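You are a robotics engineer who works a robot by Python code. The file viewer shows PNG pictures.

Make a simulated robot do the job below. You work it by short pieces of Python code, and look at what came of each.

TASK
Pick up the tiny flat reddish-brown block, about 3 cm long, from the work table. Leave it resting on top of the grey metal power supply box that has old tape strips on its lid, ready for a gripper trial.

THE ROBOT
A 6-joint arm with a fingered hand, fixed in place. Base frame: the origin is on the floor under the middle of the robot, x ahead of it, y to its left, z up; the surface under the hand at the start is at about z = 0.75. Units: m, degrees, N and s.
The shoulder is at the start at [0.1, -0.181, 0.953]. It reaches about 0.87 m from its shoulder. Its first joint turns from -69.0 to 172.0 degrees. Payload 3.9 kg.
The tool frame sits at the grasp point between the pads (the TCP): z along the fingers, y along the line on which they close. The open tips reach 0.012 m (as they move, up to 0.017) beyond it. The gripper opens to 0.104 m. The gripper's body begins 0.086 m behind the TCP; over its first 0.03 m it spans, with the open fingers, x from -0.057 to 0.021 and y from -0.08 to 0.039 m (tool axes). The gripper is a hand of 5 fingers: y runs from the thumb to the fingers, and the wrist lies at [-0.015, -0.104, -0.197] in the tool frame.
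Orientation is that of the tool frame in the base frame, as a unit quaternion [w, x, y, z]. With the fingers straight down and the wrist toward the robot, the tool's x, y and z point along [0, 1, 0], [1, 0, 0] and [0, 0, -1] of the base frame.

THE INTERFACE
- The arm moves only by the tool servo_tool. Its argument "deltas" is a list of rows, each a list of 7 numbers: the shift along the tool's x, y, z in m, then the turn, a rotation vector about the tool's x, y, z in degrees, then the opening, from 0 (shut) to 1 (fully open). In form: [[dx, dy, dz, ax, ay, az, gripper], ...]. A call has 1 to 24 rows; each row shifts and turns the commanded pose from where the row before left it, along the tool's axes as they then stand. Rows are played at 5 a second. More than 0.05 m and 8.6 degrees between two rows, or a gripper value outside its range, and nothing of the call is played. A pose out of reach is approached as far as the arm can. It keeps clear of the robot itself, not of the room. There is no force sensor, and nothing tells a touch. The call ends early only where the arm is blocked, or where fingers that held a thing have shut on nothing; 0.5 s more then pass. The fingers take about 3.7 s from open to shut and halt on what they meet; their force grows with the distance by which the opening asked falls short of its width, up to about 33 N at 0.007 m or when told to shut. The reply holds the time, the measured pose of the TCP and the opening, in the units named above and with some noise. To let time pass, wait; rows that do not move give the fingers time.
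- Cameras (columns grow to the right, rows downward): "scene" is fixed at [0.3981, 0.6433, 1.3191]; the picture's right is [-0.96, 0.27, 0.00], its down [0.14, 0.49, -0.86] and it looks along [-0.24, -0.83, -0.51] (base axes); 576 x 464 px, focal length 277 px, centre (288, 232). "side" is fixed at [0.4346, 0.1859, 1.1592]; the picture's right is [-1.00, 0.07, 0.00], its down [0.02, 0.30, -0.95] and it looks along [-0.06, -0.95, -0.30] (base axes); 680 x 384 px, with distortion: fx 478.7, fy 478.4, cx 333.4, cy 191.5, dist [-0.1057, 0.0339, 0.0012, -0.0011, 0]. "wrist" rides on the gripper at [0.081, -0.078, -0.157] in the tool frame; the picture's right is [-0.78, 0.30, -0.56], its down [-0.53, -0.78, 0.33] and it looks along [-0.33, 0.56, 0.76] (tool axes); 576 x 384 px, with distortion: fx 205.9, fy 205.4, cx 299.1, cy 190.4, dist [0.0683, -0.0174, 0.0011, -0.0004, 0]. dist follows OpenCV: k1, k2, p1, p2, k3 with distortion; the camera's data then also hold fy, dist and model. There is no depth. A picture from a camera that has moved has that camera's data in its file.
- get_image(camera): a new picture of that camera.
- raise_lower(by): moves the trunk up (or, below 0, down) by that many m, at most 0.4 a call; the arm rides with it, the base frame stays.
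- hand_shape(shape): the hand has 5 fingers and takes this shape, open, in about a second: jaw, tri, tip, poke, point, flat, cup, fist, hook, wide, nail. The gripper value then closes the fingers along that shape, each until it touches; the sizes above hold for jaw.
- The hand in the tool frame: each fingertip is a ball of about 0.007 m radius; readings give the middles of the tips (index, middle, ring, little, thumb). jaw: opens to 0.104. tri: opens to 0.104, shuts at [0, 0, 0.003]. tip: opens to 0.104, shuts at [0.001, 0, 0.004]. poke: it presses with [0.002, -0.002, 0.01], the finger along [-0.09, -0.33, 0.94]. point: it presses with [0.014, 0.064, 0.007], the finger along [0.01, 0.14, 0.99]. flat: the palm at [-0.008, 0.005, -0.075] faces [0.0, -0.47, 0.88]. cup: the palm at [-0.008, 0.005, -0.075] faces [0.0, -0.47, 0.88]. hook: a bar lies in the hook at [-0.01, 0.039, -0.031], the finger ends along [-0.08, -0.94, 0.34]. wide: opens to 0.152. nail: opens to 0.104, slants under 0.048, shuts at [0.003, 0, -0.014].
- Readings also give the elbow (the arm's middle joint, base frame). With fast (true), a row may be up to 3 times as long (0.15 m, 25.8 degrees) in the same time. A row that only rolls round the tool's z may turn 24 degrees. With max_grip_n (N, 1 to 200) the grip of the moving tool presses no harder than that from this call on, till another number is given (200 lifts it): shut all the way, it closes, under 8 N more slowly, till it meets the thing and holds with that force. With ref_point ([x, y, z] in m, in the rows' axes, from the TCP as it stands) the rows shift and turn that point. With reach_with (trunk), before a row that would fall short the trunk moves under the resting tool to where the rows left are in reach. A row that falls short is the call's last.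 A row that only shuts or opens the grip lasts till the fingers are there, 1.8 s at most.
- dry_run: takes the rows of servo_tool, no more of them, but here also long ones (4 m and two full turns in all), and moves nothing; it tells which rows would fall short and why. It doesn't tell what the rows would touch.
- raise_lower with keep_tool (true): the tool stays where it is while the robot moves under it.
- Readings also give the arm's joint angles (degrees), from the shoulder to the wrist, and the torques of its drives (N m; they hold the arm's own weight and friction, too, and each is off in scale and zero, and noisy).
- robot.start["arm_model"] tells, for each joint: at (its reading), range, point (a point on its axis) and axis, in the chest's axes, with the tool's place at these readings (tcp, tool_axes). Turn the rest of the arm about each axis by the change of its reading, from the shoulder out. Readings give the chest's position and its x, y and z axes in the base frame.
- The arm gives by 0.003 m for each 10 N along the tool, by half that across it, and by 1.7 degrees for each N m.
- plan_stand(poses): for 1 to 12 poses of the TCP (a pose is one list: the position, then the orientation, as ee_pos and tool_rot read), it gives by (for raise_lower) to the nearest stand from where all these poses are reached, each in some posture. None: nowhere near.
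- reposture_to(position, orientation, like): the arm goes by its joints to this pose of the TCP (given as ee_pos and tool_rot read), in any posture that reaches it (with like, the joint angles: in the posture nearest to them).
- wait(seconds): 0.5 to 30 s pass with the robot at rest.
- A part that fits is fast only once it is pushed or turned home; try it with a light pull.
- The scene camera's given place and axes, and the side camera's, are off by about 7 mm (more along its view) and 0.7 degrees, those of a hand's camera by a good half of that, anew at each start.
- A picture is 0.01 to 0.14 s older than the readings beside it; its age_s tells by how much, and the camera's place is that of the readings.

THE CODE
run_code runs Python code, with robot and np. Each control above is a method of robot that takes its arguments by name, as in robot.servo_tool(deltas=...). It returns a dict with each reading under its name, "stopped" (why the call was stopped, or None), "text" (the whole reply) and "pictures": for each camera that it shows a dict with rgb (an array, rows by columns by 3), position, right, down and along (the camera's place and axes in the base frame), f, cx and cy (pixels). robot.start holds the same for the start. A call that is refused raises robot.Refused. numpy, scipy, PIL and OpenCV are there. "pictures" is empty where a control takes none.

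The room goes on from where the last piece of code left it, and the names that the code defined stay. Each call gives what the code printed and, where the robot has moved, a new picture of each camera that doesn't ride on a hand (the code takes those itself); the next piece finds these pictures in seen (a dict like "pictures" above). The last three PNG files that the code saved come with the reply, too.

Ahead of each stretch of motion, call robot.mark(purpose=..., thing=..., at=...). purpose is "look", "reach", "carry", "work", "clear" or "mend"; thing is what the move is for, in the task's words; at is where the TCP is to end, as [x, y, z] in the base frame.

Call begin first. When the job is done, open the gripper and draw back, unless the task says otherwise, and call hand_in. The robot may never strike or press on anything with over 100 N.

Request:
begin()

```text
The code runs in /workdir/runs/start0.
time_s: 0.0
ee_pos: [0.2571, -0.3589, 1.0587]
tool_rot: [0.0, 0.707, 0.707, 0.0]
finger_gap: 0.1036
shape: jaw
fingertips: [[0.0065, 0.0583, 0.003], [-0.0115, 0.0588, 0.004], [-0.0281, 0.0595, -0.0001], [-0.0433, 0.0574, -0.0191], [0.0002, -0.0596, 0.0017]]
joint angles: [94.6, 112.2, 0.0, 131.4, 130.2, -104.8, 39.2]
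joint torques: [-0.71, 2.63, 0.21, -4.4, -1.09, 0.49, 0.07]
elbow: [-0.0122, -0.4887, 1.0148]
trunk travel left (down, up): [-0.087, 0.37]
chest position: [0.0639, -0.0022, 0.9664]
chest axes: [[0.9371, 0.0015, -0.349], [-0.0002, 1.0, 0.0037], [0.349, -0.0034, 0.9371]]
at 0 s; pictures: scene, side
```

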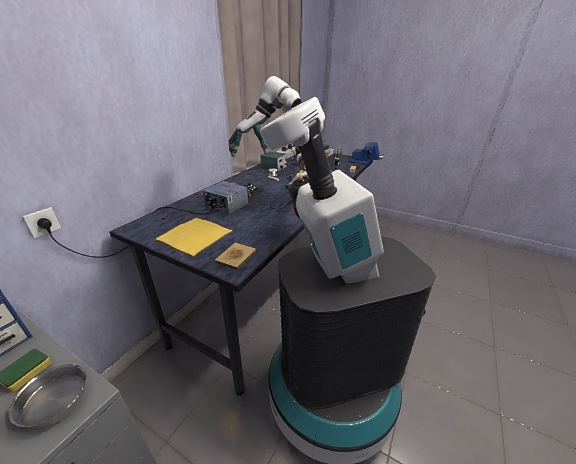

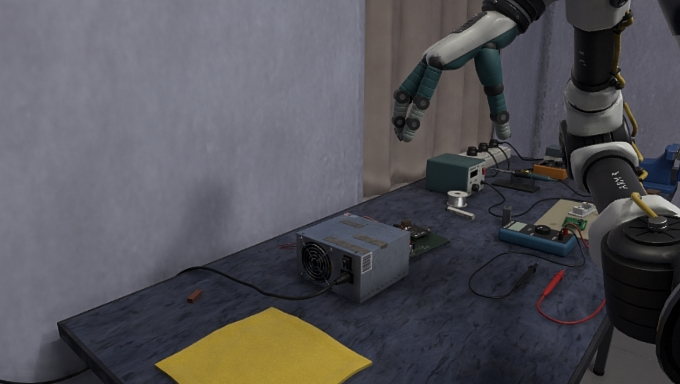

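```python
from PIL import Image
import cv2
print(robot.start.keys())
print(robot.start['arm_model'])
P={}
for c in ['scene','side','wrist']:
    r=robot.get_image(camera=c)
    P[c]=r['pictures'][c]
    print(c,{k:v for k,v in P[c].items() if k!='rgb'})
def save(p,name,box=None,s=2):
    im=Image.fromarray(p['rgb'] if isinstance(p,dict) else p)
    if box: im=im.crop(box)
    im=im.resize((int(im.width*s),int(im.height*s)),Image.BICUBIC)
    im.save(name)
save(P['scene'],'a.png',(100,120,400,300),4)
save(P['side'],'b.png',None,2)
save(P['wrist'],'c.png',None,2)
```

```text
dict_keys(['stopped', 'text', 'time_s', 'ee_pos', 'tool_rot', 'finger_gap', 'shape', 'fingertips', 'joint angles', 'joint torques', 'elbow', 'trunk travel left (down, up)', 'chest position', 'chest axes', 'pictures', 'arm_model'])
{'at': [94.62, 112.2, 0.0, 131.43, 130.22, -104.82, 39.17], 'range': [[-66.0, 170.0], [-23.0, 147.0], [0.0, 0.0], [2.0, 144.0], [-164.0, 164.0], [-115.0, 115.0], [-172.0, 172.0]], 'point': [[0.0384, -0.1081, 0.0011], [0.0383, -0.1778, 0.0013], [0.0008, -0.2697, -0.0014], [-0.0891, -0.484, 0.0219], [-0.0809, -0.445, 0.1153], [-0.0212, -0.3659, 0.3062], [0.0252, -0.3662, 0.2766]], 'axis': [[-0.0013, -1.0, 0.0034], [0.0817, -0.0035, -0.9967], [0.0, 0.0, 0.0], [-0.9223, 0.3787, -0.0769], [0.1887, 0.6151, 0.7655], [0.338, -0.7726, 0.5374], [0.8431, -0.0052, -0.5377]], 'slides': [False, False, False, False, False, False, False], 'tcp': [0.1457, -0.3522, 0.1579], 'tool_axes': [[0.0022, 1.0, -0.0063], [0.9369, 0.0002, 0.3497], [0.3497, -0.0067, -0.9368]]}
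scene {'position': array([0.3981, 0.6433, 1.3191]), 'right': array([-0.962,  0.273,  0.   ]), 'down': array([ 0.1383,  0.4871, -0.8623]), 'along': array([-0.2354, -0.8295, -0.5064]), 'f': 277.2, 'cx': 288.0, 'cy': 232.0, 'age_s': 0.02}
side {'position': array([0.4346, 0.1859, 1.1592]), 'right': array([-0.9978,  0.0662,  0.    ]), 'down': array([ 0.0199,  0.2994, -0.9539]), 'along': array([-0.0632, -0.9518, -0.3001]), 'f': 478.7, 'cx': 333.4, 'cy': 191.5, 'fy': 478.4, 'dist': array([-0.1057,  0.0339,  0.0012, -0.0011,  0.    ]), 'model': 'radial', 'age_s': 0.033}
wrist {'position': array([ 0.1781, -0.279 ,  1.2178]), 'right': array([ 0.2978, -0.7759,  0.5563]), 'down': array([-0.7764, -0.5359, -0.3319]), 'along': array([ 0.5555, -0.333 , -0.7619]), 'f': 205.9, 'cx': 299.1, 'cy': 190.4, 'fy': 205.4, 'dist': array([ 0.0683, -0.0174,  0.0011, -0.0004,  0.    ]), 'model': 'radial', 'age_s': 0.016}
at 0 s; pictures: a.png, b.png, c.png
```

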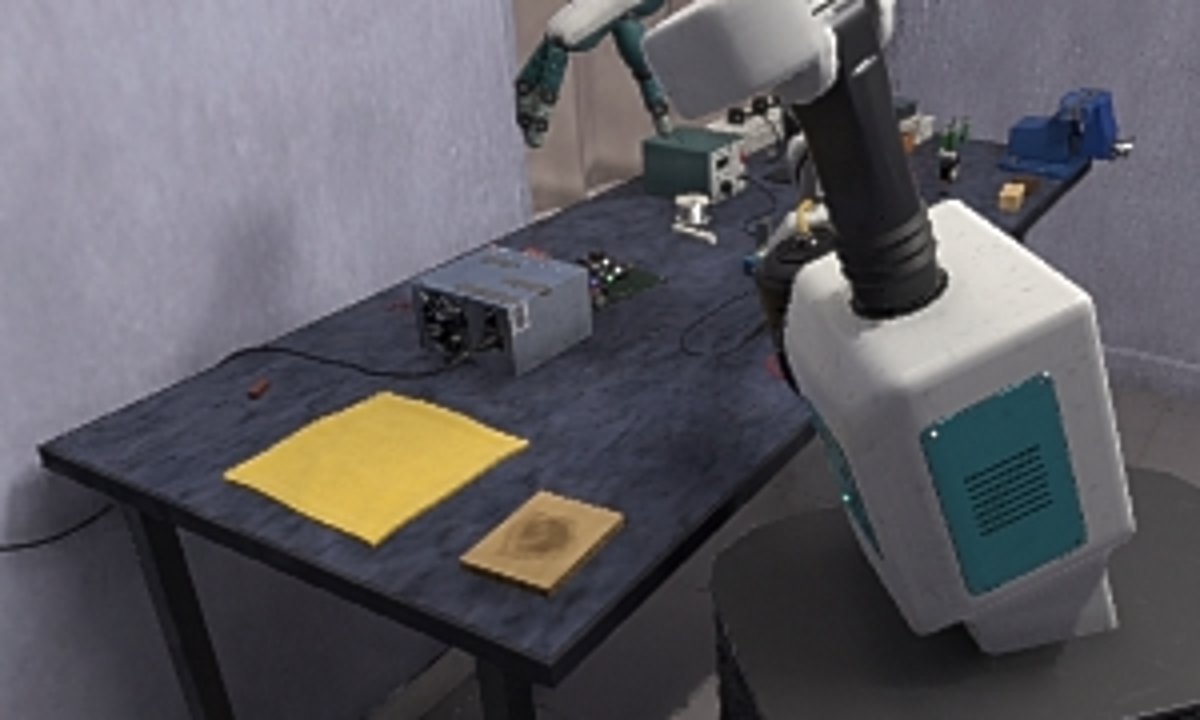

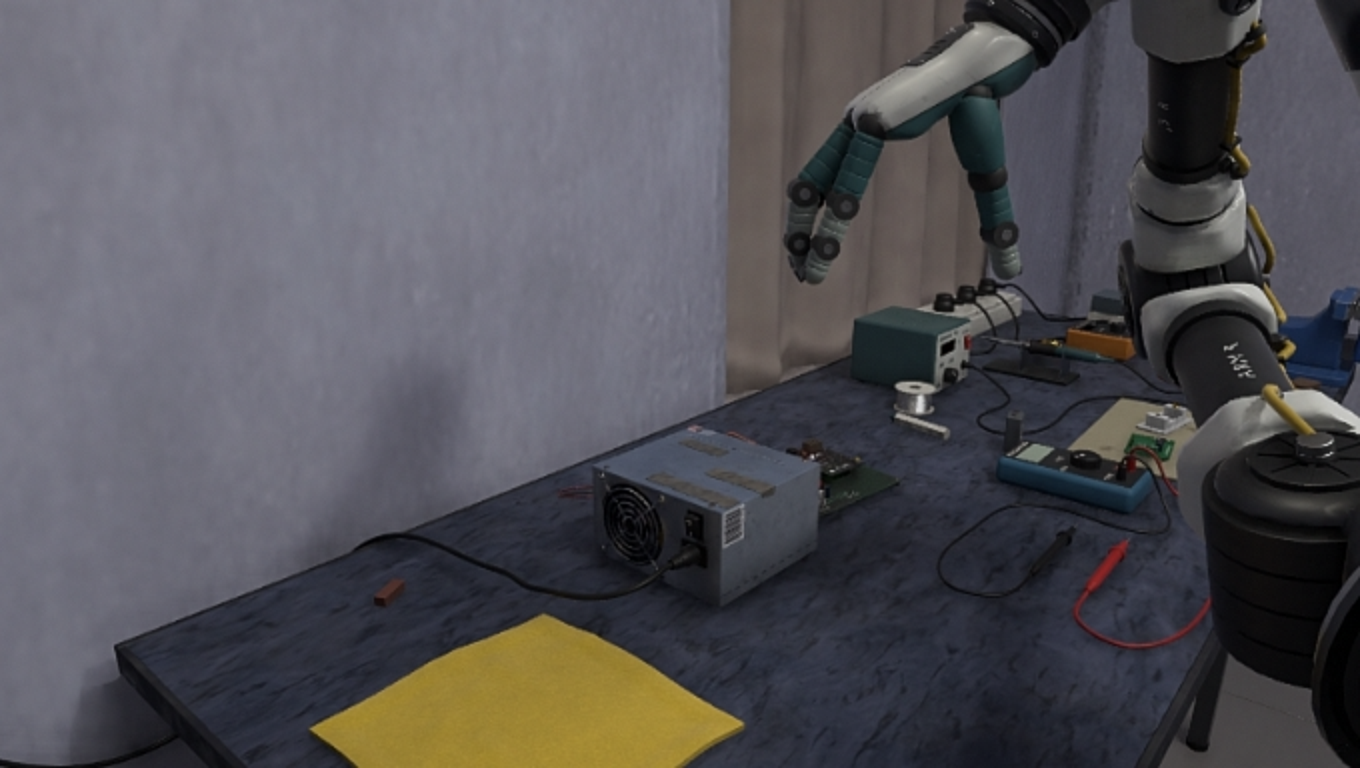

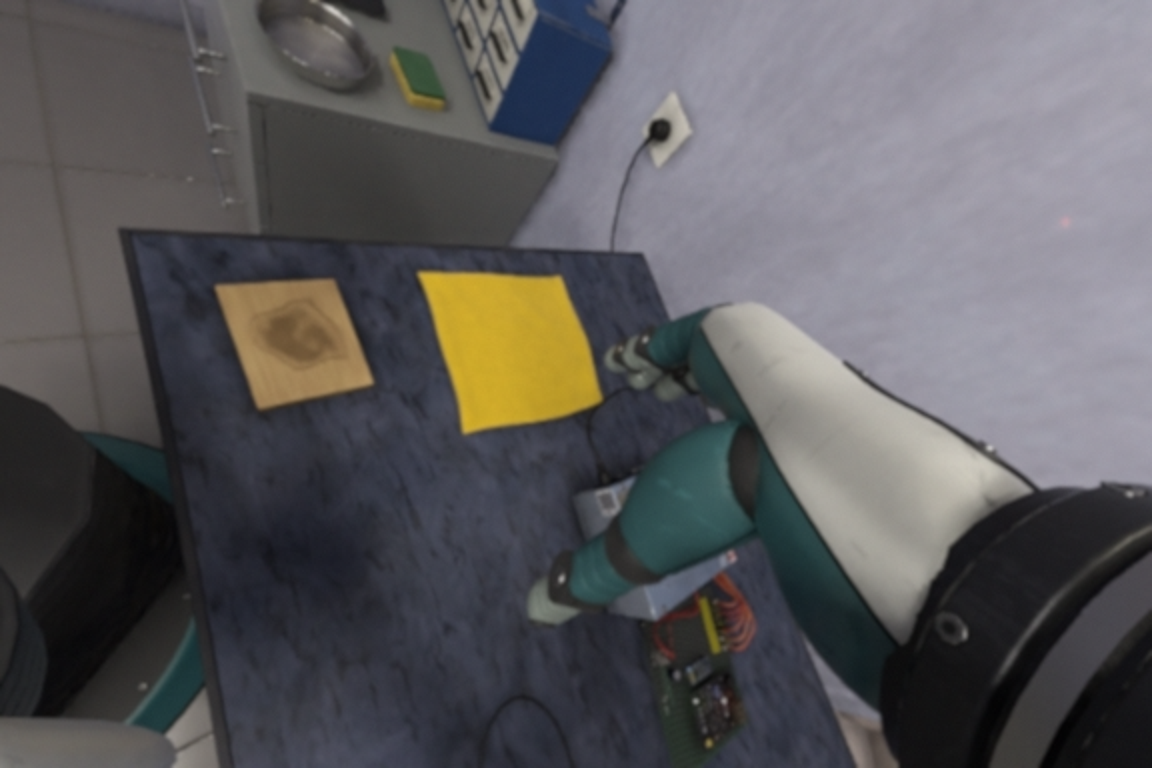

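```python
def avg(c,n=8):
    ims=[robot.get_image(camera=c)['pictures'][c] for _ in range(n)]
    p=dict(ims[-1]); p['rgb']=np.mean([i['rgb'].astype(float) for i in ims],0).round().astype(np.uint8); return p
for c in P: P[c]=avg(c)
def K(p): return np.array([[p['f'],0,p['cx']],[0,p.get('fy',p['f']),p['cy']],[0,0,1.]])
def Rm(p): return np.stack([p['right'],p['down'],p['along']],1)
def ray(p,u,v):
    d=np.array(p.get('dist',np.zeros(5)),float)
    q=cv2.undistortPoints(np.array([[[u,v]]],float),K(p),d)[0,0]
    r=Rm(p)@np.array([q[0],q[1],1]); return np.array(p['position']),r/np.linalg.norm(r)
def onz(p,u,v,z):
    o,r=ray(p,u,v); return o+r*(z-o[2])/r[2]
def proj(p,X):
    X=np.atleast_2d(X); Xc=(X-p['position'])@Rm(p)
    return cv2.projectPoints(Xc,np.zeros(3),np.zeros(3),K(p),np.array(p.get('dist',np.zeros(5)),float))[0][:,0]
def tri(*rs):
    A=np.zeros((3,3));b=np.zeros(3)
    for o,r in rs:
        M=np.eye(3)-np.outer(r,r);A+=M;b+=M@o
    X=np.linalg.solve(A,b)
    return X,[np.linalg.norm(np.cross(X-o,r)) for o,r in rs]
def zoom(p,name,box,s,gain=1.0):
    im=np.clip(p['rgb'].astype(float)*gain,0,255).astype(np.uint8)
    save(im,name,box,s)
zoom(P['side'],'a.png',(175,280,215,310),24,1.8)
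zoom(P['side'],'b.png',(280,200,440,320),7,1.5)
zoom(P['scene'],'c.png',(300,130,400,200),11,1.4)
print(tri(ray(P['side'],194.5,296),ray(P['scene'],164.5,217)))
print(onz(P['side'],194.5,296,.755),onz(P['scene'],164.5,217,.755))
print(robot.get_image(camera='side')['time_s'] if 'time_s' in robot.get_image(camera='side') else None)
```

```text
(array([ 0.6037931 , -0.45586609,  0.79953838]), [np.float64(0.004032803476236835), np.float64(0.004032803476236546)])
[ 0.61989672 -0.53008189  0.755     ] [ 0.62596997 -0.55607776  0.755     ]
None
at 0 s; pictures: a.png, b.png, c.png
```

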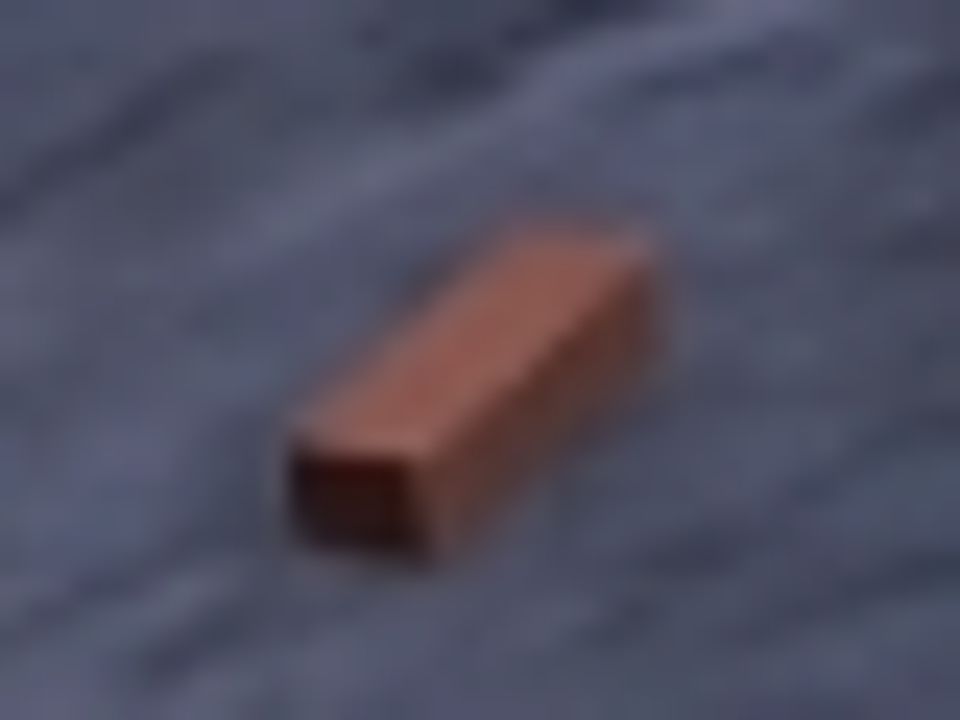

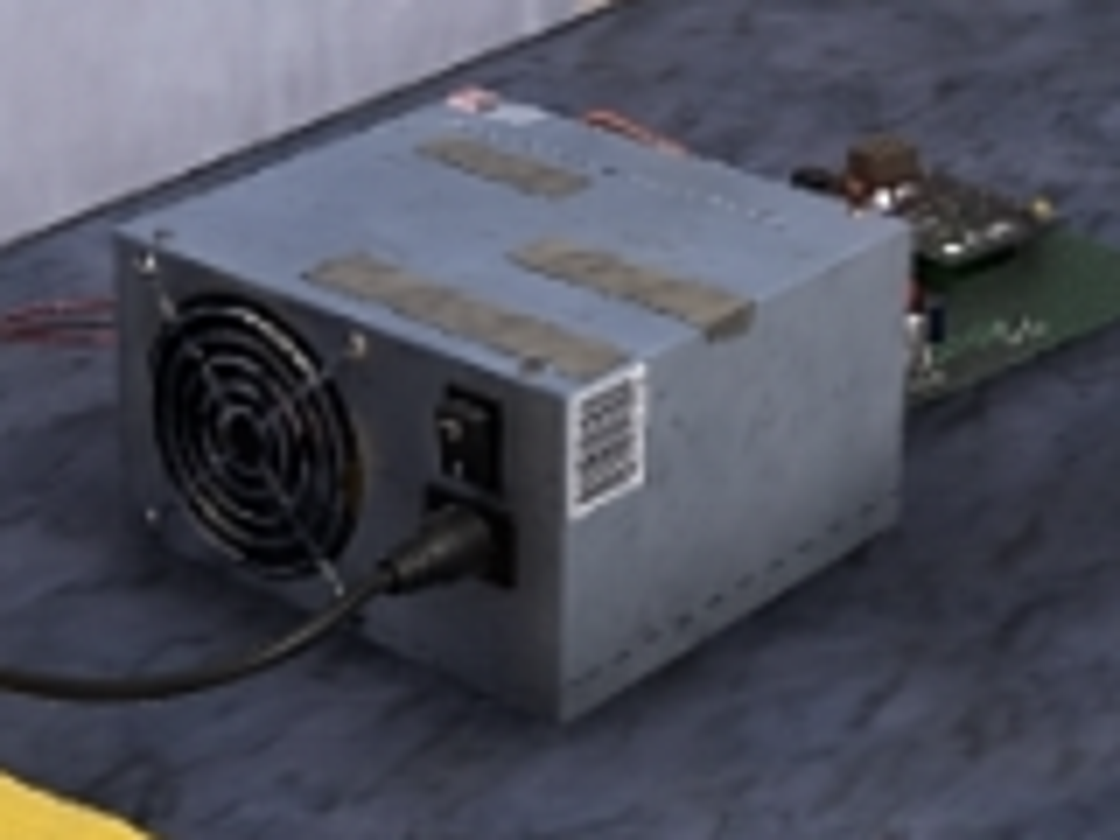

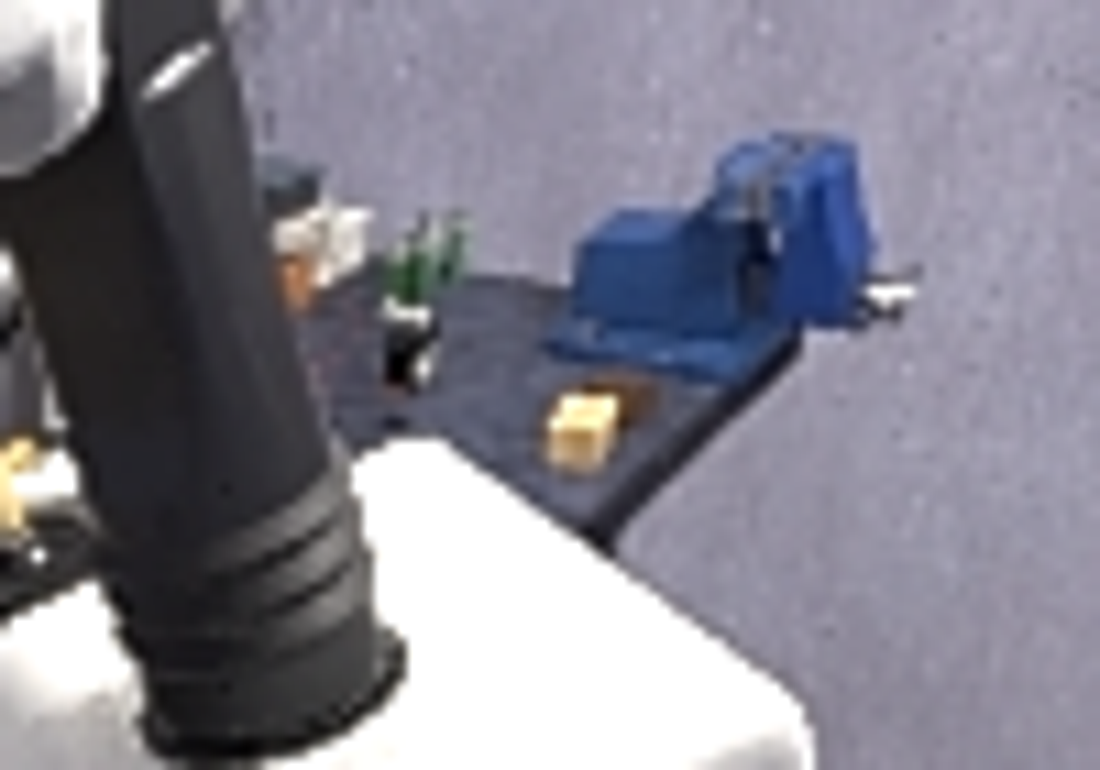

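```python
def grid(p,name,box,s,gain=1.0,step=10,pts=None):
    im=np.clip(p['rgb'].astype(float)*gain,0,255).astype(np.uint8)
    x0,y0,x1,y1=box
    a=cv2.resize(im[y0:y1,x0:x1],None,fx=s,fy=s,interpolation=cv2.INTER_CUBIC)
    for x in range((x0+step-1)//step*step,x1,step):
        X=int((x-x0+.5)*s); cv2.line(a,(X,0),(X,8),(0,255,0),1); cv2.putText(a,str(x),(X-12,20),0,.35,(0,255,0),1)
        for y in range((y0+step-1)//step*step,y1,step):
            cv2.circle(a,(X,int((y-y0+.5)*s)),1,(0,255,0),-1)
    for y in range((y0+step-1)//step*step,y1,step):
        Y=int((y-y0+.5)*s); cv2.line(a,(0,Y),(8,Y),(0,255,0),1); cv2.putText(a,str(y),(10,Y+4),0,.35,(0,255,0),1)
    if pts is not None:
        for u,v in pts:
            cv2.drawMarker(a,(int((u-x0+.5)*s),int((v-y0+.5)*s)),(255,0,255),cv2.MARKER_CROSS,9,1)
    Image.fromarray(a).save(name)
from scipy.spatial.transform import Rotation as Rot
def q2R(q): return Rot.from_quat([q[1],q[2],q[3],q[0]]).as_matrix()
def R2q(R):
    q=Rot.from_matrix(R).as_quat(); return [q[3],q[0],q[1],q[2]]
S=robot.start
tips=np.array(S['ee_pos'])+np.array(S['fingertips'])@q2R(S['tool_rot']).T
grid(P['scene'],'a.png',(100,130,290,300),6,1.3,pts=proj(P['scene'],tips))
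grid(P['side'],'b.png',(380,80,530,160),8,1.5,pts=proj(P['side'],tips))
grid(P['wrist'],'c.png',(50,100,400,340),4,1.3,step=20,pts=proj(P['wrist'],tips))
```

```text
at 0 s; pictures: a.png, b.png, c.png
```

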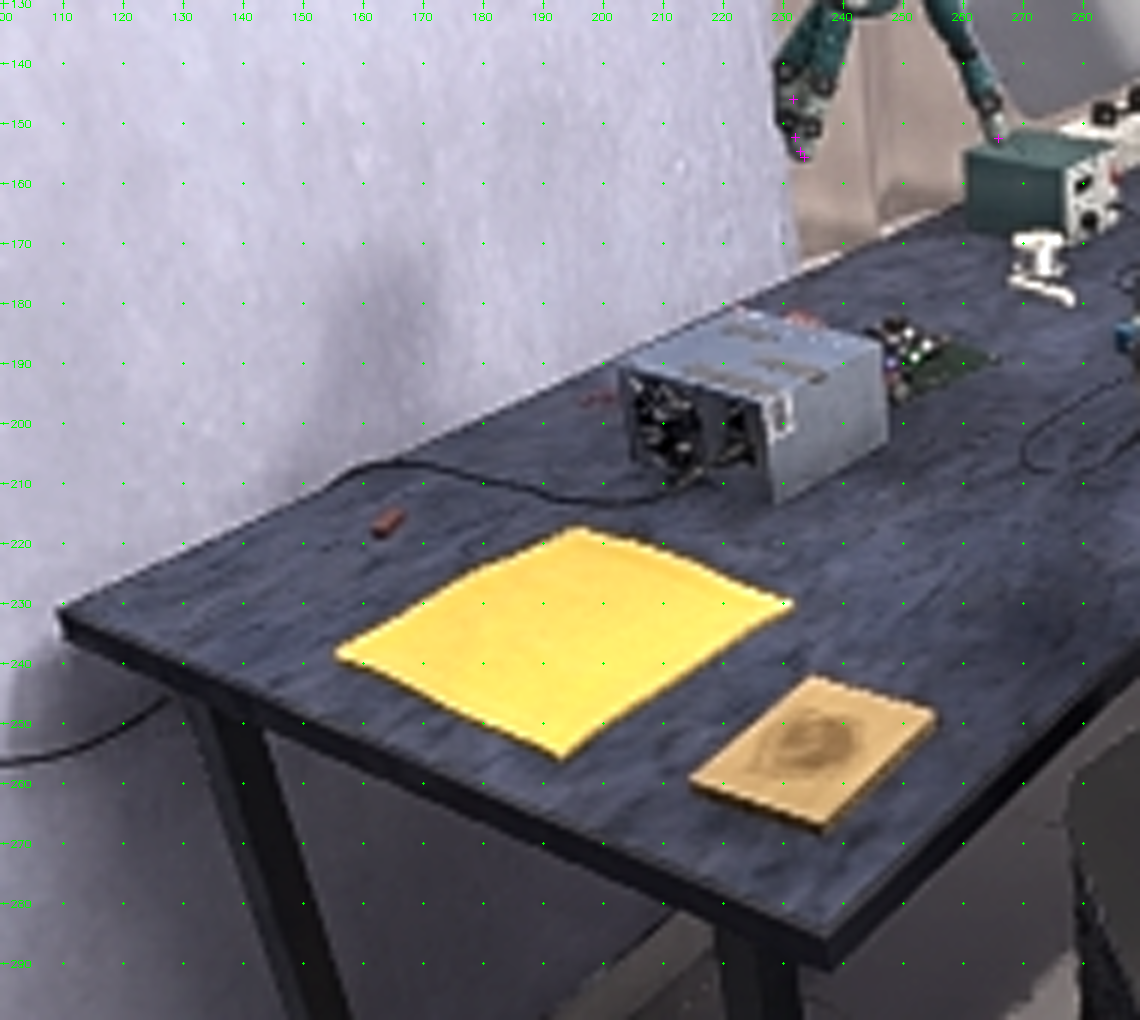

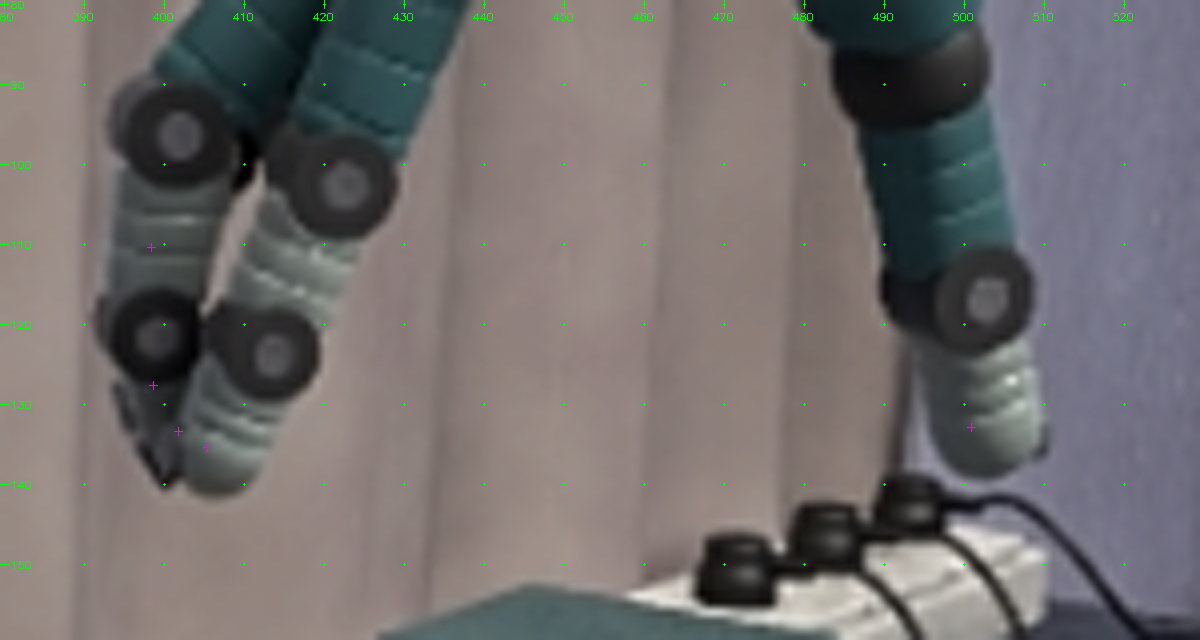

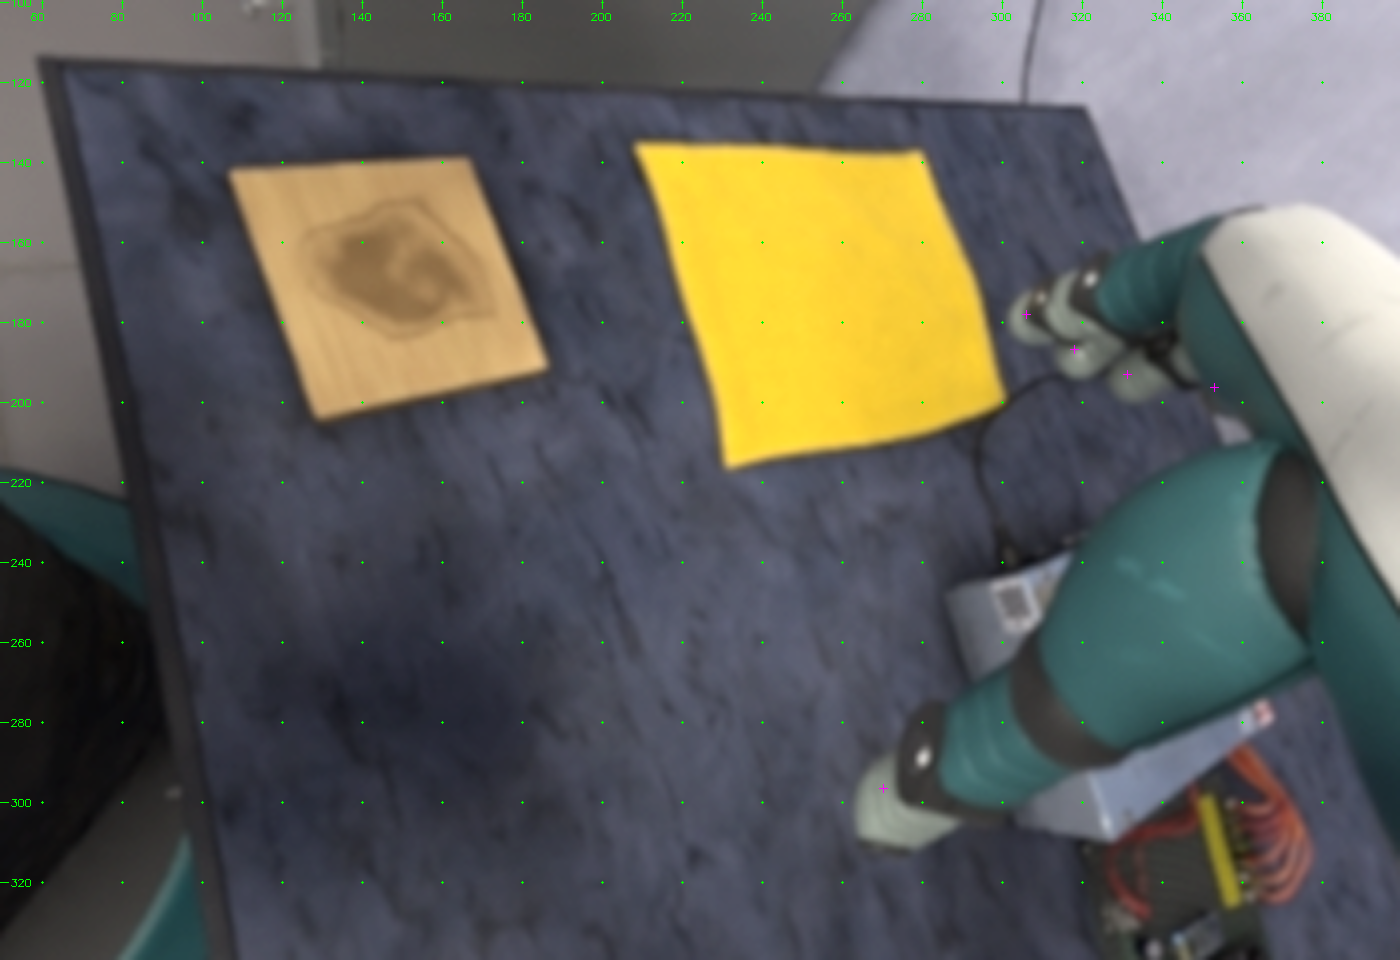

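```python
from scipy.optimize import least_squares
obs={'scene':dict(tw=(109,231.2),tr=(237.5,285.8),cl=(155,238.5),cf=(196.2,217.2),cr=(232.2,230),cn=(193.3,256),bl=(214.7,259.2),bf=(235.2,242),br=(255.7,248.3),bn=(236.7,267.2),
  pFR=(226.5,195),qFR=(228.8,213.7),pBR=(246.5,186.7),pFL=(202.3,189.8),pBL=(222.8,180.2),qBR=(247.5,202.8),blk=(164.2,216.7),thumb=(265.7,151.7)),
 'wrist':dict(tr=(59,113.8),tw=(321,126),cn=(208,135.3),cl=(280,137.3),cf=(301.5,200),cr=(231,216.8),bn=(106.8,142.3),bl=(167,138.8),bf=(186.8,191.3),br=(128.5,204.5),qFR=(286,247.5),pBR=(327.5,309.5),pBL=(368.5,279),index=(307.5,179.3)),
 'side':dict(pFR=(360.9,255.6),qFR=(359.9,302.6),pBR=(409.8,231.2),pFL=(295.6,232.4),pBL=(346.4,212.1),qBR=(408.1,274.2),tw=(57,322.5),cl=(155,364.5),cf=(272,306.5),cr=(371.5,361.5),blk=(194.3,295.9),thumb=(502.6,132.7),index=(406.6,135.6))}
views={'scene':(P['scene'],'scene'),'side':(P['side'],'side'),'wrist':(P['wrist'],'wrist')}
known={'thumb':tips[4],'index':tips[0]}
def corr(p,c):
    q=dict(p);R=Rm(p)
    U,_,V=np.linalg.svd(R);R=U@V
    q['position']=p['position']+R@c[:3]
    R=R@Rot.from_rotvec(c[3:]).as_matrix()
    q['right'],q['down'],q['along']=R.T
    return q
def BA(extra=None):
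    names=sorted({n for o in obs.values() for n in o if n not in known})
    X0=[]
    for n in names:
        rs=[ray(views[v][0],*obs[v][n]) for v in obs if n in obs[v]]
        v=[v for v in obs if n in obs[v]][-1]
        X0.append(onz(views[v][0],*obs[v][n],.83 if n[0]=='p' else .752))
    cams=['scene','side','wrist']
    def un(x): return {c:x[6*i:6*i+6] for i,c in enumerate(cams)},{**dict(zip(names,x[20:].reshape(-1,3))),**known},x[18],x[19]
    def res(x):
        C,X,zt,zl=un(x);r=[]
        for v in obs:
            p=corr(views[v][0],C[views[v][1]])
            ns=list(obs[v]); w=np.array([1.3 if n in known else .6 for n in ns])[:,None]
            r+=list(((proj(p,np.array([X[n] for n in ns]))-np.array([obs[v][n] for n in ns]))/w).ravel())
        for c in cams:
            k=.6 if c=='wrist' else 1
            r+=list(C[c][:3]/np.array([.004,.004,.007])/k)+list(C[c][3:]/np.radians(.45)/k)
        for n,h,s in [('tw',0,.001),('tr',0,.001),('qFR',0,.001),('qBR',0,.001),('cl',.002,.002),('cf',.002,.002),('cr',.002,.002),('cn',.002,.002),('blk',.004,.001)]: r.append((X[n][2]-zt-h)/s)
        for n in ['pFR','pFL','pBL','pBR']: r.append((X[n][2]-zl)/.0005)
        for n in ['bf','br','bn']: r.append((X[n][2]-X['bl'][2])/.0005)
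        r+=list((X['pFR']-X['qFR'])[:2]/.001)+list((X['pBR']-X['qBR'])[:2]/.001)
        r+=list((X['pFR']+X['pBL']-X['pFL']-X['pBR'])[:2]/.001)
        r.append((zt-.75)/.01)
        if extra: r+=extra(X,zt,zl)
        return np.array(r)
    s=least_squares(res,np.r_[np.zeros(18),.75,.835,np.ravel(X0)],x_scale=.01)
    C,X,zt,zl=un(s.x)
    sd=np.sqrt(np.diag(np.linalg.inv(s.jac.T@s.jac)))
    print('cost',s.cost,len(s.fun),'zt',zt,sd[18],'zl',zl,sd[19])
    for c in C: print(c,C[c][:3].round(4),np.degrees(C[c][3:]).round(2))
    for i,n in enumerate(names): print(n,X[n].round(4),sd[20+3*i:23+3*i].round(4))
    return C,X,zt,zl
C,X,zt,zl=BA()
ps=corr(P['side'],C['side'])
px=lambda a,b:(175+a/24-.5,280+b/24-.5)
for h in [.006,.007,.008,.009]:
    print(h,[onz(ps,*px(*q),zt+h).round(4) for q in [(285,440),(420,455),(665,240),(530,220)]],[onz(ps,*px(*q),zt).round(4) for q in [(292,545),(435,570),(670,345)]])
```

```text
cost 11.147614056277828 131 zt 0.7504497311939882 0.0026922324204948487 zl 0.8357898014334176 0.002386275926346168
scene [ 0.001  -0.0007 -0.0018] [-0.29  0.09 -0.44]
side [-0.0006  0.0005  0.0019] [ 0.15 -0.08  0.23]
wrist [-0.0007 -0.0011  0.0024] [ 0.03 -0.13  0.14]
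bf [ 0.3488 -0.2429  0.7598] [0.002  0.0021 0.0027]
bl [ 0.4281 -0.1521  0.7597] [0.0022 0.0023 0.0027]
blk [ 0.6236 -0.5375  0.7545] [0.0031 0.0046 0.0029]
bn [ 0.3596 -0.0918  0.7597] [0.002  0.0024 0.0027]
br [ 0.2797 -0.1837  0.7597] [0.0018 0.0021 0.0027]
cf [ 0.4909 -0.497   0.7538] [0.0022 0.0034 0.0029]
cl [ 0.6396 -0.356   0.7538] [0.003 0.003 0.003]
cn [ 0.499  -0.2034  0.7525] [0.0025 0.0024 0.003 ]
cr [ 0.3499 -0.3469  0.7526] [0.0015 0.0023 0.0027]
pBL [ 0.3512 -0.7072  0.8359] [0.002  0.0049 0.0024]
pBR [ 0.2474 -0.5991  0.8357] [0.0017 0.0037 0.0024]
pFL [ 0.4512 -0.6112  0.8356] [0.0021 0.0046 0.0024]
pFR [ 0.3476 -0.5033  0.836 ] [0.0016 0.0032 0.0024]
qBR [ 0.2472 -0.5989  0.7503] [0.0018 0.0038 0.0028]
qFR [ 0.3477 -0.5033  0.7508] [0.0016 0.0031 0.0028]
tr [ 0.3673 -0.0134  0.7499] [0.0021 0.0027 0.0027]
tw [ 0.8261 -0.47    0.7502] [0.0045 0.0039 0.0029]
0.006 [array([ 0.6347, -0.528 ,  0.7564]), array([ 0.6248, -0.5255,  0.7564]), array([ 0.6135, -0.5554,  0.7564]), array([ 0.6239, -0.5589,  0.7564])] [array([ 0.634 , -0.5241,  0.7504]), array([ 0.6233, -0.5202,  0.7504]), array([ 0.6129, -0.5509,  0.7504])]
0.007 [array([ 0.6342, -0.5263,  0.7574]), array([ 0.6243, -0.5237,  0.7574]), array([ 0.6131, -0.5535,  0.7574]), array([ 0.6234, -0.557 ,  0.7574])] [array([ 0.634 , -0.5241,  0.7504]), array([ 0.6233, -0.5202,  0.7504]), array([ 0.6129, -0.5509,  0.7504])]
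0.008 [array([ 0.6337, -0.5245,  0.7584]), array([ 0.6238, -0.522 ,  0.7584]), array([ 0.6126, -0.5517,  0.7584]), array([ 0.6229, -0.5552,  0.7584])] [array([ 0.634 , -0.5241,  0.7504]), array([ 0.6233, -0.5202,  0.7504]), array([ 0.6129, -0.5509,  0.7504])]
0.009 [array([ 0.6332, -0.5227,  0.7594]), array([ 0.6234, -0.5202,  0.7594]), array([ 0.6122, -0.5498,  0.7594]), array([ 0.6225, -0.5533,  0.7594])] [array([ 0.634 , -0.5241,  0.7504]), array([ 0.6233, -0.5202,  0.7504]), array([ 0.6129, -0.5509,  0.7504])]
at 0 s; pictures: none, as the robot has not moved
```

```python
AM=S['arm_model']
def fk(q,st=S):
    T=np.eye(4);pts=[]
    for i in range(7):
        a=np.array(AM['axis'][i]);p=np.array(AM['point'][i])
        pts.append((T@np.r_[p,1])[:3])
        if np.linalg.norm(a)<.5: continue
        R=Rot.from_rotvec(a/np.linalg.norm(a)*np.radians(q[i]-AM['at'][i])).as_matrix()
        M=np.eye(4);M[:3,:3]=R;M[:3,3]=p-R@p;T=T@M
    Rc=np.array(st['chest axes']).T;pc=np.array(st['chest position'])
    return pc+Rc@(T@np.r_[AM['tcp'],1])[:3],Rc@T[:3,:3]@np.array(AM['tool_axes']).T,pc+np.array(pts)@Rc.T
def ik(p,R,q0,st=S):
    def r(q):
        a,b,_=fk(q,st);return np.r_[a-p,.3*Rot.from_matrix(b@R.T).as_rotvec(),1e-6*(q-q0)]
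    s=least_squares(r,np.array(q0,float));return s.x,s.cost
R0=np.array([[0,1,0],[1,0,0],[0,0,-1.]]).T
Ryaw=lambda d:Rot.from_euler('z',d,degrees=True).as_matrix()@R0
def rows_from(p,R,poses):
    out=[];p=np.array(p,float)
    for pn,Rn,g in poses:
        out.append([*map(float,R.T@(pn-p)),*map(float,np.degrees(Rot.from_matrix(R.T@Rn).as_rotvec())),float(g)]);p=np.array(pn);R=Rn
    return out
def bez(ctrl,Ra,Rb,ga,gb,n):
    from math import comb
    ctrl=np.array(ctrl,float);m=len(ctrl)-1;rv=Rot.from_matrix(Ra.T@Rb).as_rotvec();o=[]
    for i in range(1,n+1):
        t=i/n;t=.35*t+.65*(3*t*t-2*t**3)
        o.append((sum(comb(m,k)*t**k*(1-t)**(m-k)*ctrl[k] for k in range(m+1)),Ra@Rot.from_rotvec(rv*t).as_matrix(),ga+(gb-ga)*i/n))
    return o
np.set_printoptions(precision=4,suppress=True,linewidth=160)
p0=np.array(S['ee_pos']);Rs=q2R(S['tool_rot'])
path=bez([p0,[.58,-.51,1.0],[.622,-.541,.745]],Rs,Ryaw(-20),1,.2,20)
q=np.array(S['joint angles'])
for p,R,g in path[1::2]:
    q,c=ik(p,R,q);print(p,q.round(0),round(c,6),fk(q)[2][[3,5]].ravel())
print(robot.dry_run(deltas=rows_from(p0,Rs,path))['text'])
for yaw in [-20,-40,-60]:
    qq,c=ik(np.array([.349,-.605,.83]),Ryaw(yaw),q);print(yaw,qq.round(0),c,fk(qq)[2][[3,5]].ravel())
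print(robot.plan_stand(poses=[[.622,-.541,.745,*R2q(Ryaw(-20))],[.349,-.605,.83,*R2q(Ryaw(-20))]])['text'])
print([onz(ps,u,v,.754) for u,v in [(178,275),(200,268),(220,273),(260,290),(300,298)]])
```

```text
[ 0.2907 -0.3746  1.0519] [  94.  100.   -0.  130.  121. -113.   43.] 3.3e-05 [ 0.0565 -0.5063  0.998   0.1897 -0.383   1.2565]
[ 0.3406 -0.3982  1.0388] [  84.   96.   -0.  126.  110. -110.   40.] 7e-05 [ 0.0822 -0.509   0.996   0.2432 -0.4026  1.2466]
[ 0.3987 -0.4258  1.0181] [  73.   92.   -0.  122.   98. -105.   36.] 4e-05 [ 0.1069 -0.5106  0.986   0.3006 -0.4288  1.2227]
[ 0.4571 -0.454   0.9887] [  66.   85.   -0.  117.   86. -102.   32.] 0.0 [ 0.1406 -0.5098  0.9561  0.3515 -0.4555  1.1859]
[ 0.5098 -0.48    0.9509] [  70.   65.   -0.  109.   64. -112.   24.] 0.0 [ 0.2261 -0.4802  0.8871  0.4043 -0.4766  1.1481]
[ 0.5528 -0.5018  0.9064] [  69.   57.   -0.  101.   51. -109.   17.] 0.0 [ 0.2571 -0.4558  0.8551  0.4476 -0.4936  1.1036]
[ 0.5845 -0.5186  0.8583] [  66.   52.   -0.   94.   43. -103.   14.] 0.0 [ 0.2687 -0.4391  0.8317  0.4797 -0.5058  1.0555]
[ 0.6051 -0.5302  0.8115] [ 63.  48.  -0.  89.  38. -96.  12.] 0.0 [ 0.2709 -0.4276  0.8123  0.5009 -0.5135  1.0087]
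[ 0.6167 -0.5374  0.7716] [ 60.  46.  -0.  86.  35. -91.  12.] 0.0 [ 0.269  -0.4196  0.797   0.513  -0.5176  0.9688]
[ 0.622 -0.541  0.745] [ 58.  45.  -0.  84.  33. -87.  12.] 0.0 [ 0.2665 -0.4146  0.7872  0.5187 -0.5194  0.9422]
would fall short: row 2, 3, 4, 5, 6, 8, 10, 12, 13, 14, 15, 16, 17, 18, 19, 20 (row 2: joint 5 at its end (1 is at the shoulder); short by 0.011 m and 0.0 degrees; another posture of the arm reaches the last pose; with reach_with the robot looks for a place from which the rows are in reach)
fingertips at the last pose, as now bent (base frame): [[0.678, -0.554, 0.746], [0.673, -0.57, 0.745], [0.667, -0.586, 0.749], [0.66, -0.6, 0.768], [0.566, -0.52, 0.747]]
-20 [ 47.  89.  -0.  78.  83. -93.   6.] 0.008780779483305074 [ 0.1303 -0.5108  0.9604  0.3777 -0.6619  1.0875]
-40 [  45.   85.   -0.   91.   66. -101.   35.] 0.008787480710435228 [ 0.1388 -0.5098  0.9419  0.4072 -0.5897  1.0884]
-60 [  42.   82.   -0.  101.   53. -111.   60.] 0.006856987452455741 [ 0.1451 -0.5077  0.9223  0.4225 -0.5314  1.0707]
by: None
[array([ 0.6701, -0.6174,  0.754 ]), array([ 0.6348, -0.6443,  0.754 ]), array([ 0.5934, -0.6212,  0.754 ]), array([ 0.5143, -0.5523,  0.754 ]), array([ 0.4457, -0.5207,  0.754 ])]
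at 0 s; pictures: scene, side
```

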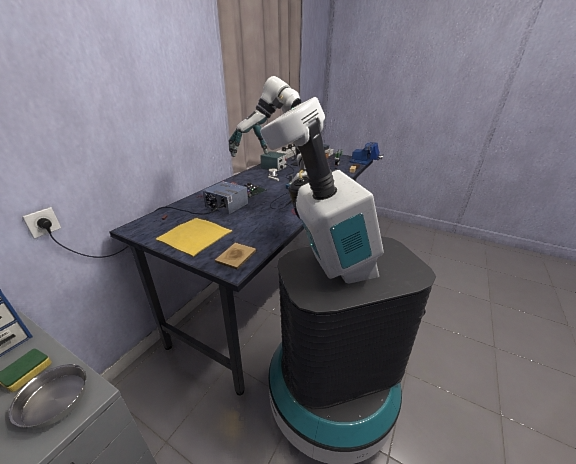

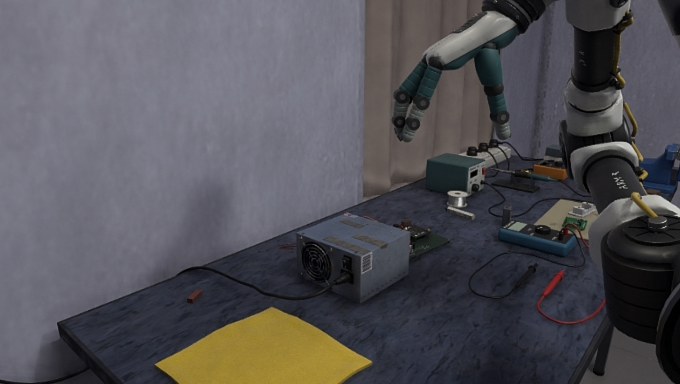

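```python
AX=[np.array(a)/max(np.linalg.norm(a),1e-9) for a in AM['axis']];PT=np.array(AM['point']);AT=np.array(AM['at']);RG=np.array(AM['range'])
U,_,V=np.linalg.svd(np.array(AM['tool_axes']).T);TA=U@V
J=[0,1,3,4,5,6]
SK=[np.array([[0,-a[2],a[1]],[a[2],0,-a[0]],[-a[1],a[0],0]]) for a in AX]
def fk2(q,st=S):
    R=np.array(st['chest axes']).T;t=np.array(st['chest position']);pts=np.zeros((7,3));ax=np.zeros((7,3))
    for i in range(7):
        pts[i]=t+R@PT[i];ax[i]=R@AX[i]
        if i==2: continue
        a=np.radians(q[i]-AT[i]);M=np.eye(3)+np.sin(a)*SK[i]+(1-np.cos(a))*SK[i]@SK[i]
        R=R@M;t=pts[i]-R@PT[i]
    return t+R@AM['tcp'],R@TA,pts,ax
def ik2(p,R,q0,st=S,it=60):
    q=np.array(q0,float)
    for _ in range(it):
        a,b,pts,ax=fk2(q,st)
        e=np.r_[p-a,.3*cv2.Rodrigues(R@b.T)[0].ravel()]
        Jm=np.r_[np.cross(ax[J],a-pts[J]).T,.3*ax[J].T]
        if np.linalg.norm(e)<1e-5:break
        d=Jm.T@np.linalg.solve(Jm@Jm.T+1e-5*np.eye(6),e);d*=min(1,.4/np.abs(d).max())
        q[J]+=np.degrees(d);q=np.clip(q,RG[:,0],RG[:,1])
    return q,np.linalg.norm(e),np.linalg.svd(Jm)[1][-1]*np.sign(np.linalg.det(Jm))
rng=np.random.default_rng(0)
def allik(p,R,st=S,n=40):
    o=[]
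    for _ in range(n):
        q,e,s=ik2(np.array(p),R,rng.uniform(RG[:,0],RG[:,1]),st,40)
        if e<1e-4 and not any(np.abs(q-x[0]).max()<2 for x in o): o.append((q,s))
    return o
def show(p,R,st=S):
    for q,s in allik(p,R,st): print('   ',q.round(0),round(s,3),fk2(q,st)[2][[3,5]].ravel().round(3))
print('start');show(p0,Rs)
for y in [-20,160]:
    print('grasp',y);show([.622,-.541,.745],Ryaw(y))
for y in [60,30,0,-20,-50,-80,-110,-140]:
    print('place',y);show([.349,-.605,.83],Ryaw(y))
print(robot.plan_stand(poses=[[.622,-.541,.745,*R2q(Ryaw(-20))]])['text'])
for y in [60,30,0,-20,-50,-80,-110,-140]: print(y,robot.plan_stand(poses=[[.349,-.605,.83,*R2q(Ryaw(y))]])['text'])
```

```text
start
grasp -20
    [ 58.  45.   0.  84.  33. -87.  12.] -0.079 [ 0.266 -0.415  0.787  0.519 -0.519  0.942]
    [-19. 127.   0.  90.  90. -20.  51.] 0.03 [ 0.248 -0.445  1.089  0.519 -0.519  0.942]
grasp 160
place 60
place 30
place 0
place -20
place -50
place -80
place -110
place -140
by: 0.0
60 by: 0.2
30 by: 0.3
0 by: 0.3
-20 by: 0.3
-50 by: 0.3
-80 by: 0.3
-110 by: 0.2
-140 by: 0.1
at 0 s; pictures: scene, side
```

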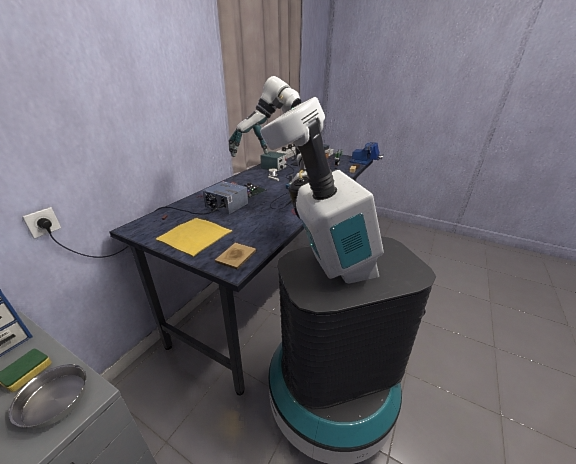

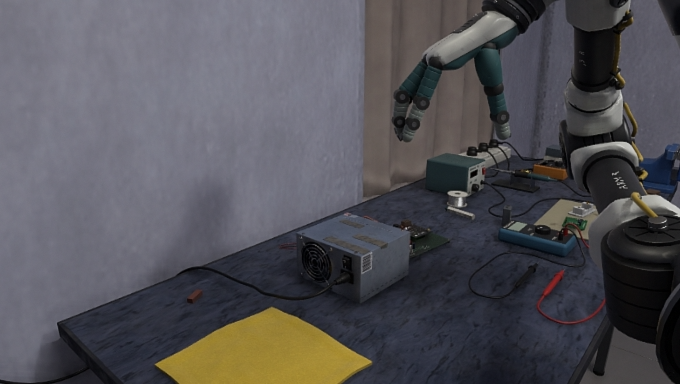

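```python
G=[.622,-.541,.745,*R2q(Ryaw(-20))]
for pl in [[.349,-.605],[.37,-.595],[.385,-.60]]:
    print(pl,[(y,robot.plan_stand(poses=[G,[*pl,.83,*R2q(Ryaw(y))],[*pl,.87,*R2q(Ryaw(y))]])['text'][4:]) for y in [30,0,-20,-40,-60,-80,-100]])
def stz(dz):
    return {'chest axes':S['chest axes'],'chest position':np.array(S['chest position'])+[0,0,dz]}
for dz in [.1,.2,.25,.3]:
    print('dz',dz,'grasp');show(G[:3],Ryaw(-20),stz(dz))
    for y in [-20,-50,-80]:
        print(' place',y);show([.36,-.60,.85],Ryaw(y),stz(dz))
```

```text
[0.349, -0.605] [(30, 'None'), (0, 'None'), (-20, 'None'), (-40, 'None'), (-60, 'None'), (-80, 'None'), (-100, 'None')]
[0.37, -0.595] [(30, 'None'), (0, 'None'), (-20, 'None'), (-40, 'None'), (-60, 'None'), (-80, 'None'), (-100, 'None')]
[0.385, -0.6] [(30, 'None'), (0, 'None'), (-20, 'None'), (-40, 'None'), (-60, 'None'), (-80, 'None'), (-100, 'None')]
dz 0.1 grasp
    [ 48.  42.   0.  80.  31. -74.  12.] -0.088 [ 0.242 -0.403  0.852  0.519 -0.519  0.942]
    [-37. 126.   0.  83.  51.  -6.  91.] 0.023 [ 0.278 -0.449  1.133  0.519 -0.519  0.942]
    [-39. 124.   0.  69. -17.   9. 158.] -0.028 [ 0.277 -0.453  1.123  0.519 -0.519  0.942]
 place -20
 place -50
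 place -80
dz 0.2 grasp
    [ -60.  144.    0.   54. -148.   -9.  -48.] 0.032 [ 0.369 -0.375  1.169  0.519 -0.519  0.942]
    [ 45.  36.   0.  68.  28. -60.   8.] -0.089 [ 0.24  -0.376  0.925  0.519 -0.519  0.942]
    [  47.   47.    0.   52. -134.   52.  172.] 0.078 [ 0.229 -0.421  0.965  0.519 -0.519  0.942]
    [-58. 143.   0.  70. 144.   7.  18.] -0.023 [ 0.365 -0.379  1.178  0.519 -0.519  0.942]
 place -20
 place -50
 place -80
dz 0.25 grasp
    [ 47.  33.   0.  59.  27. -53.   5.] -0.079 [ 0.25  -0.361  0.968  0.519 -0.519  0.942]
    [  49.   43.    0.   42. -134.   45.  165.] 0.064 [ 0.241 -0.405  1.004  0.519 -0.519  0.942]
 place -20
 place -50
 place -80
dz 0.3 grasp
    [ 51.  30.   0.  45.  27. -43.  -1.] -0.057 [ 0.27  -0.345  1.021  0.519 -0.519  0.942]
    [  53.   39.    0.   27. -129.   35.  153.] 0.039 [ 0.266 -0.386  1.053  0.519 -0.519  0.942]
 place -20
 place -50
 place -80
at 0 s; pictures: scene, side
```

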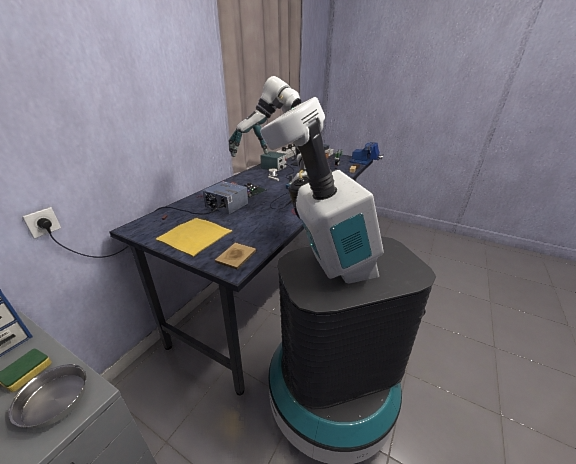

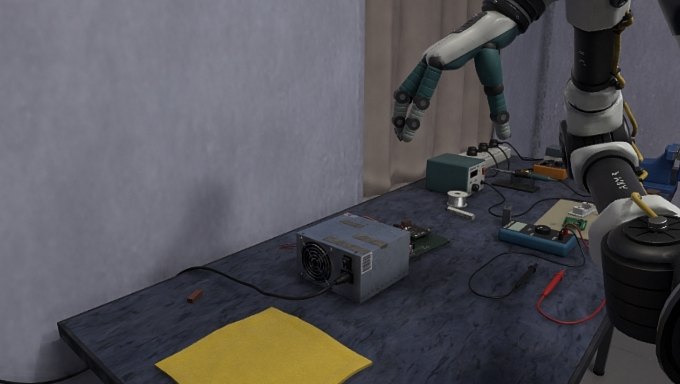

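```python
import time
W=np.array([-0.015,-0.104,-0.197])
def stand(p,R):
    t=robot.plan_stand(poses=[[*map(float,p),*map(float,R2q(R))]])['text'].split()[1]
    return None if t=='None' else float(t)
t0=time.time()
sh=fk2(AT)[2][1];print(sh)
for j1 in [120,140,160]:
    q=np.array([j1,30,0,30,20,-40,0.]);p,R,pts,_=fk2(q)
    d=pts[5]-sh;print(j1,d,np.linalg.norm(d))
    print([(round(z,2),stand(p+[0,0,z],R)) for z in np.arange(0,.48,.03)],time.time()-t0)
print([(round(z,2),stand([.622,-.541,z],Ryaw(-20))) for z in np.arange(.35,1.7,.1)])
```

```text
[ 0.1003 -0.1799  0.9536]
120 [ 0.477  -0.3595  0.2202] 0.6365948696227802
[(np.float64(0.0), None), (np.float64(0.03), None), (np.float64(0.06), None), (np.float64(0.09), None), (np.float64(0.12), None), (np.float64(0.15), None), (np.float64(0.18), None), (np.float64(0.21), None), (np.float64(0.24), None), (np.float64(0.27), None), (np.float64(0.3), None), (np.float64(0.33), None), (np.float64(0.36), None), (np.float64(0.39), None), (np.float64(0.42), None), (np.float64(0.45), None)] 1.8332204818725586
140 [ 0.3729 -0.3596  0.3701] 0.6366015514730765
[(np.float64(0.0), 0.2), (np.float64(0.03), 0.3), (np.float64(0.06), 0.3), (np.float64(0.09), 0.3), (np.float64(0.12), 0.3), (np.float64(0.15), 0.3), (np.float64(0.18), None), (np.float64(0.21), None), (np.float64(0.24), None), (np.float64(0.27), None), (np.float64(0.3), None), (np.float64(0.33), None), (np.float64(0.36), None), (np.float64(0.39), None), (np.float64(0.42), None), (np.float64(0.45), None)] 3.7300355434417725
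160 [ 0.2238 -0.3596  0.4752] 0.6366048218056191
[(np.float64(0.0), 0.3), (np.float64(0.03), 0.3), (np.float64(0.06), 0.3), (np.float64(0.09), 0.3), (np.float64(0.12), 0.3), (np.float64(0.15), 0.3), (np.float64(0.18), 0.3), (np.float64(0.21), 0.3), (np.float64(0.24), 0.3), (np.float64(0.27), None), (np.float64(0.3), None), (np.float64(0.33), None), (np.float64(0.36), None), (np.float64(0.39), None), (np.float64(0.42), None), (np.float64(0.45), None)] 5.623816967010498
[(np.float64(0.35), None), (np.float64(0.45), None), (np.float64(0.55), 0.0), (np.float64(0.65), 0.0), (np.float64(0.75), 0.0), (np.float64(0.85), 0.0), (np.float64(0.95), 0.0), (np.float64(1.05), 0.1), (np.float64(1.15), 0.3), (np.float64(1.25), None), (np.float64(1.35), None), (np.float64(1.45), None), (np.float64(1.55), None), (np.float64(1.65), None)]
at 0 s; pictures: scene, side
```

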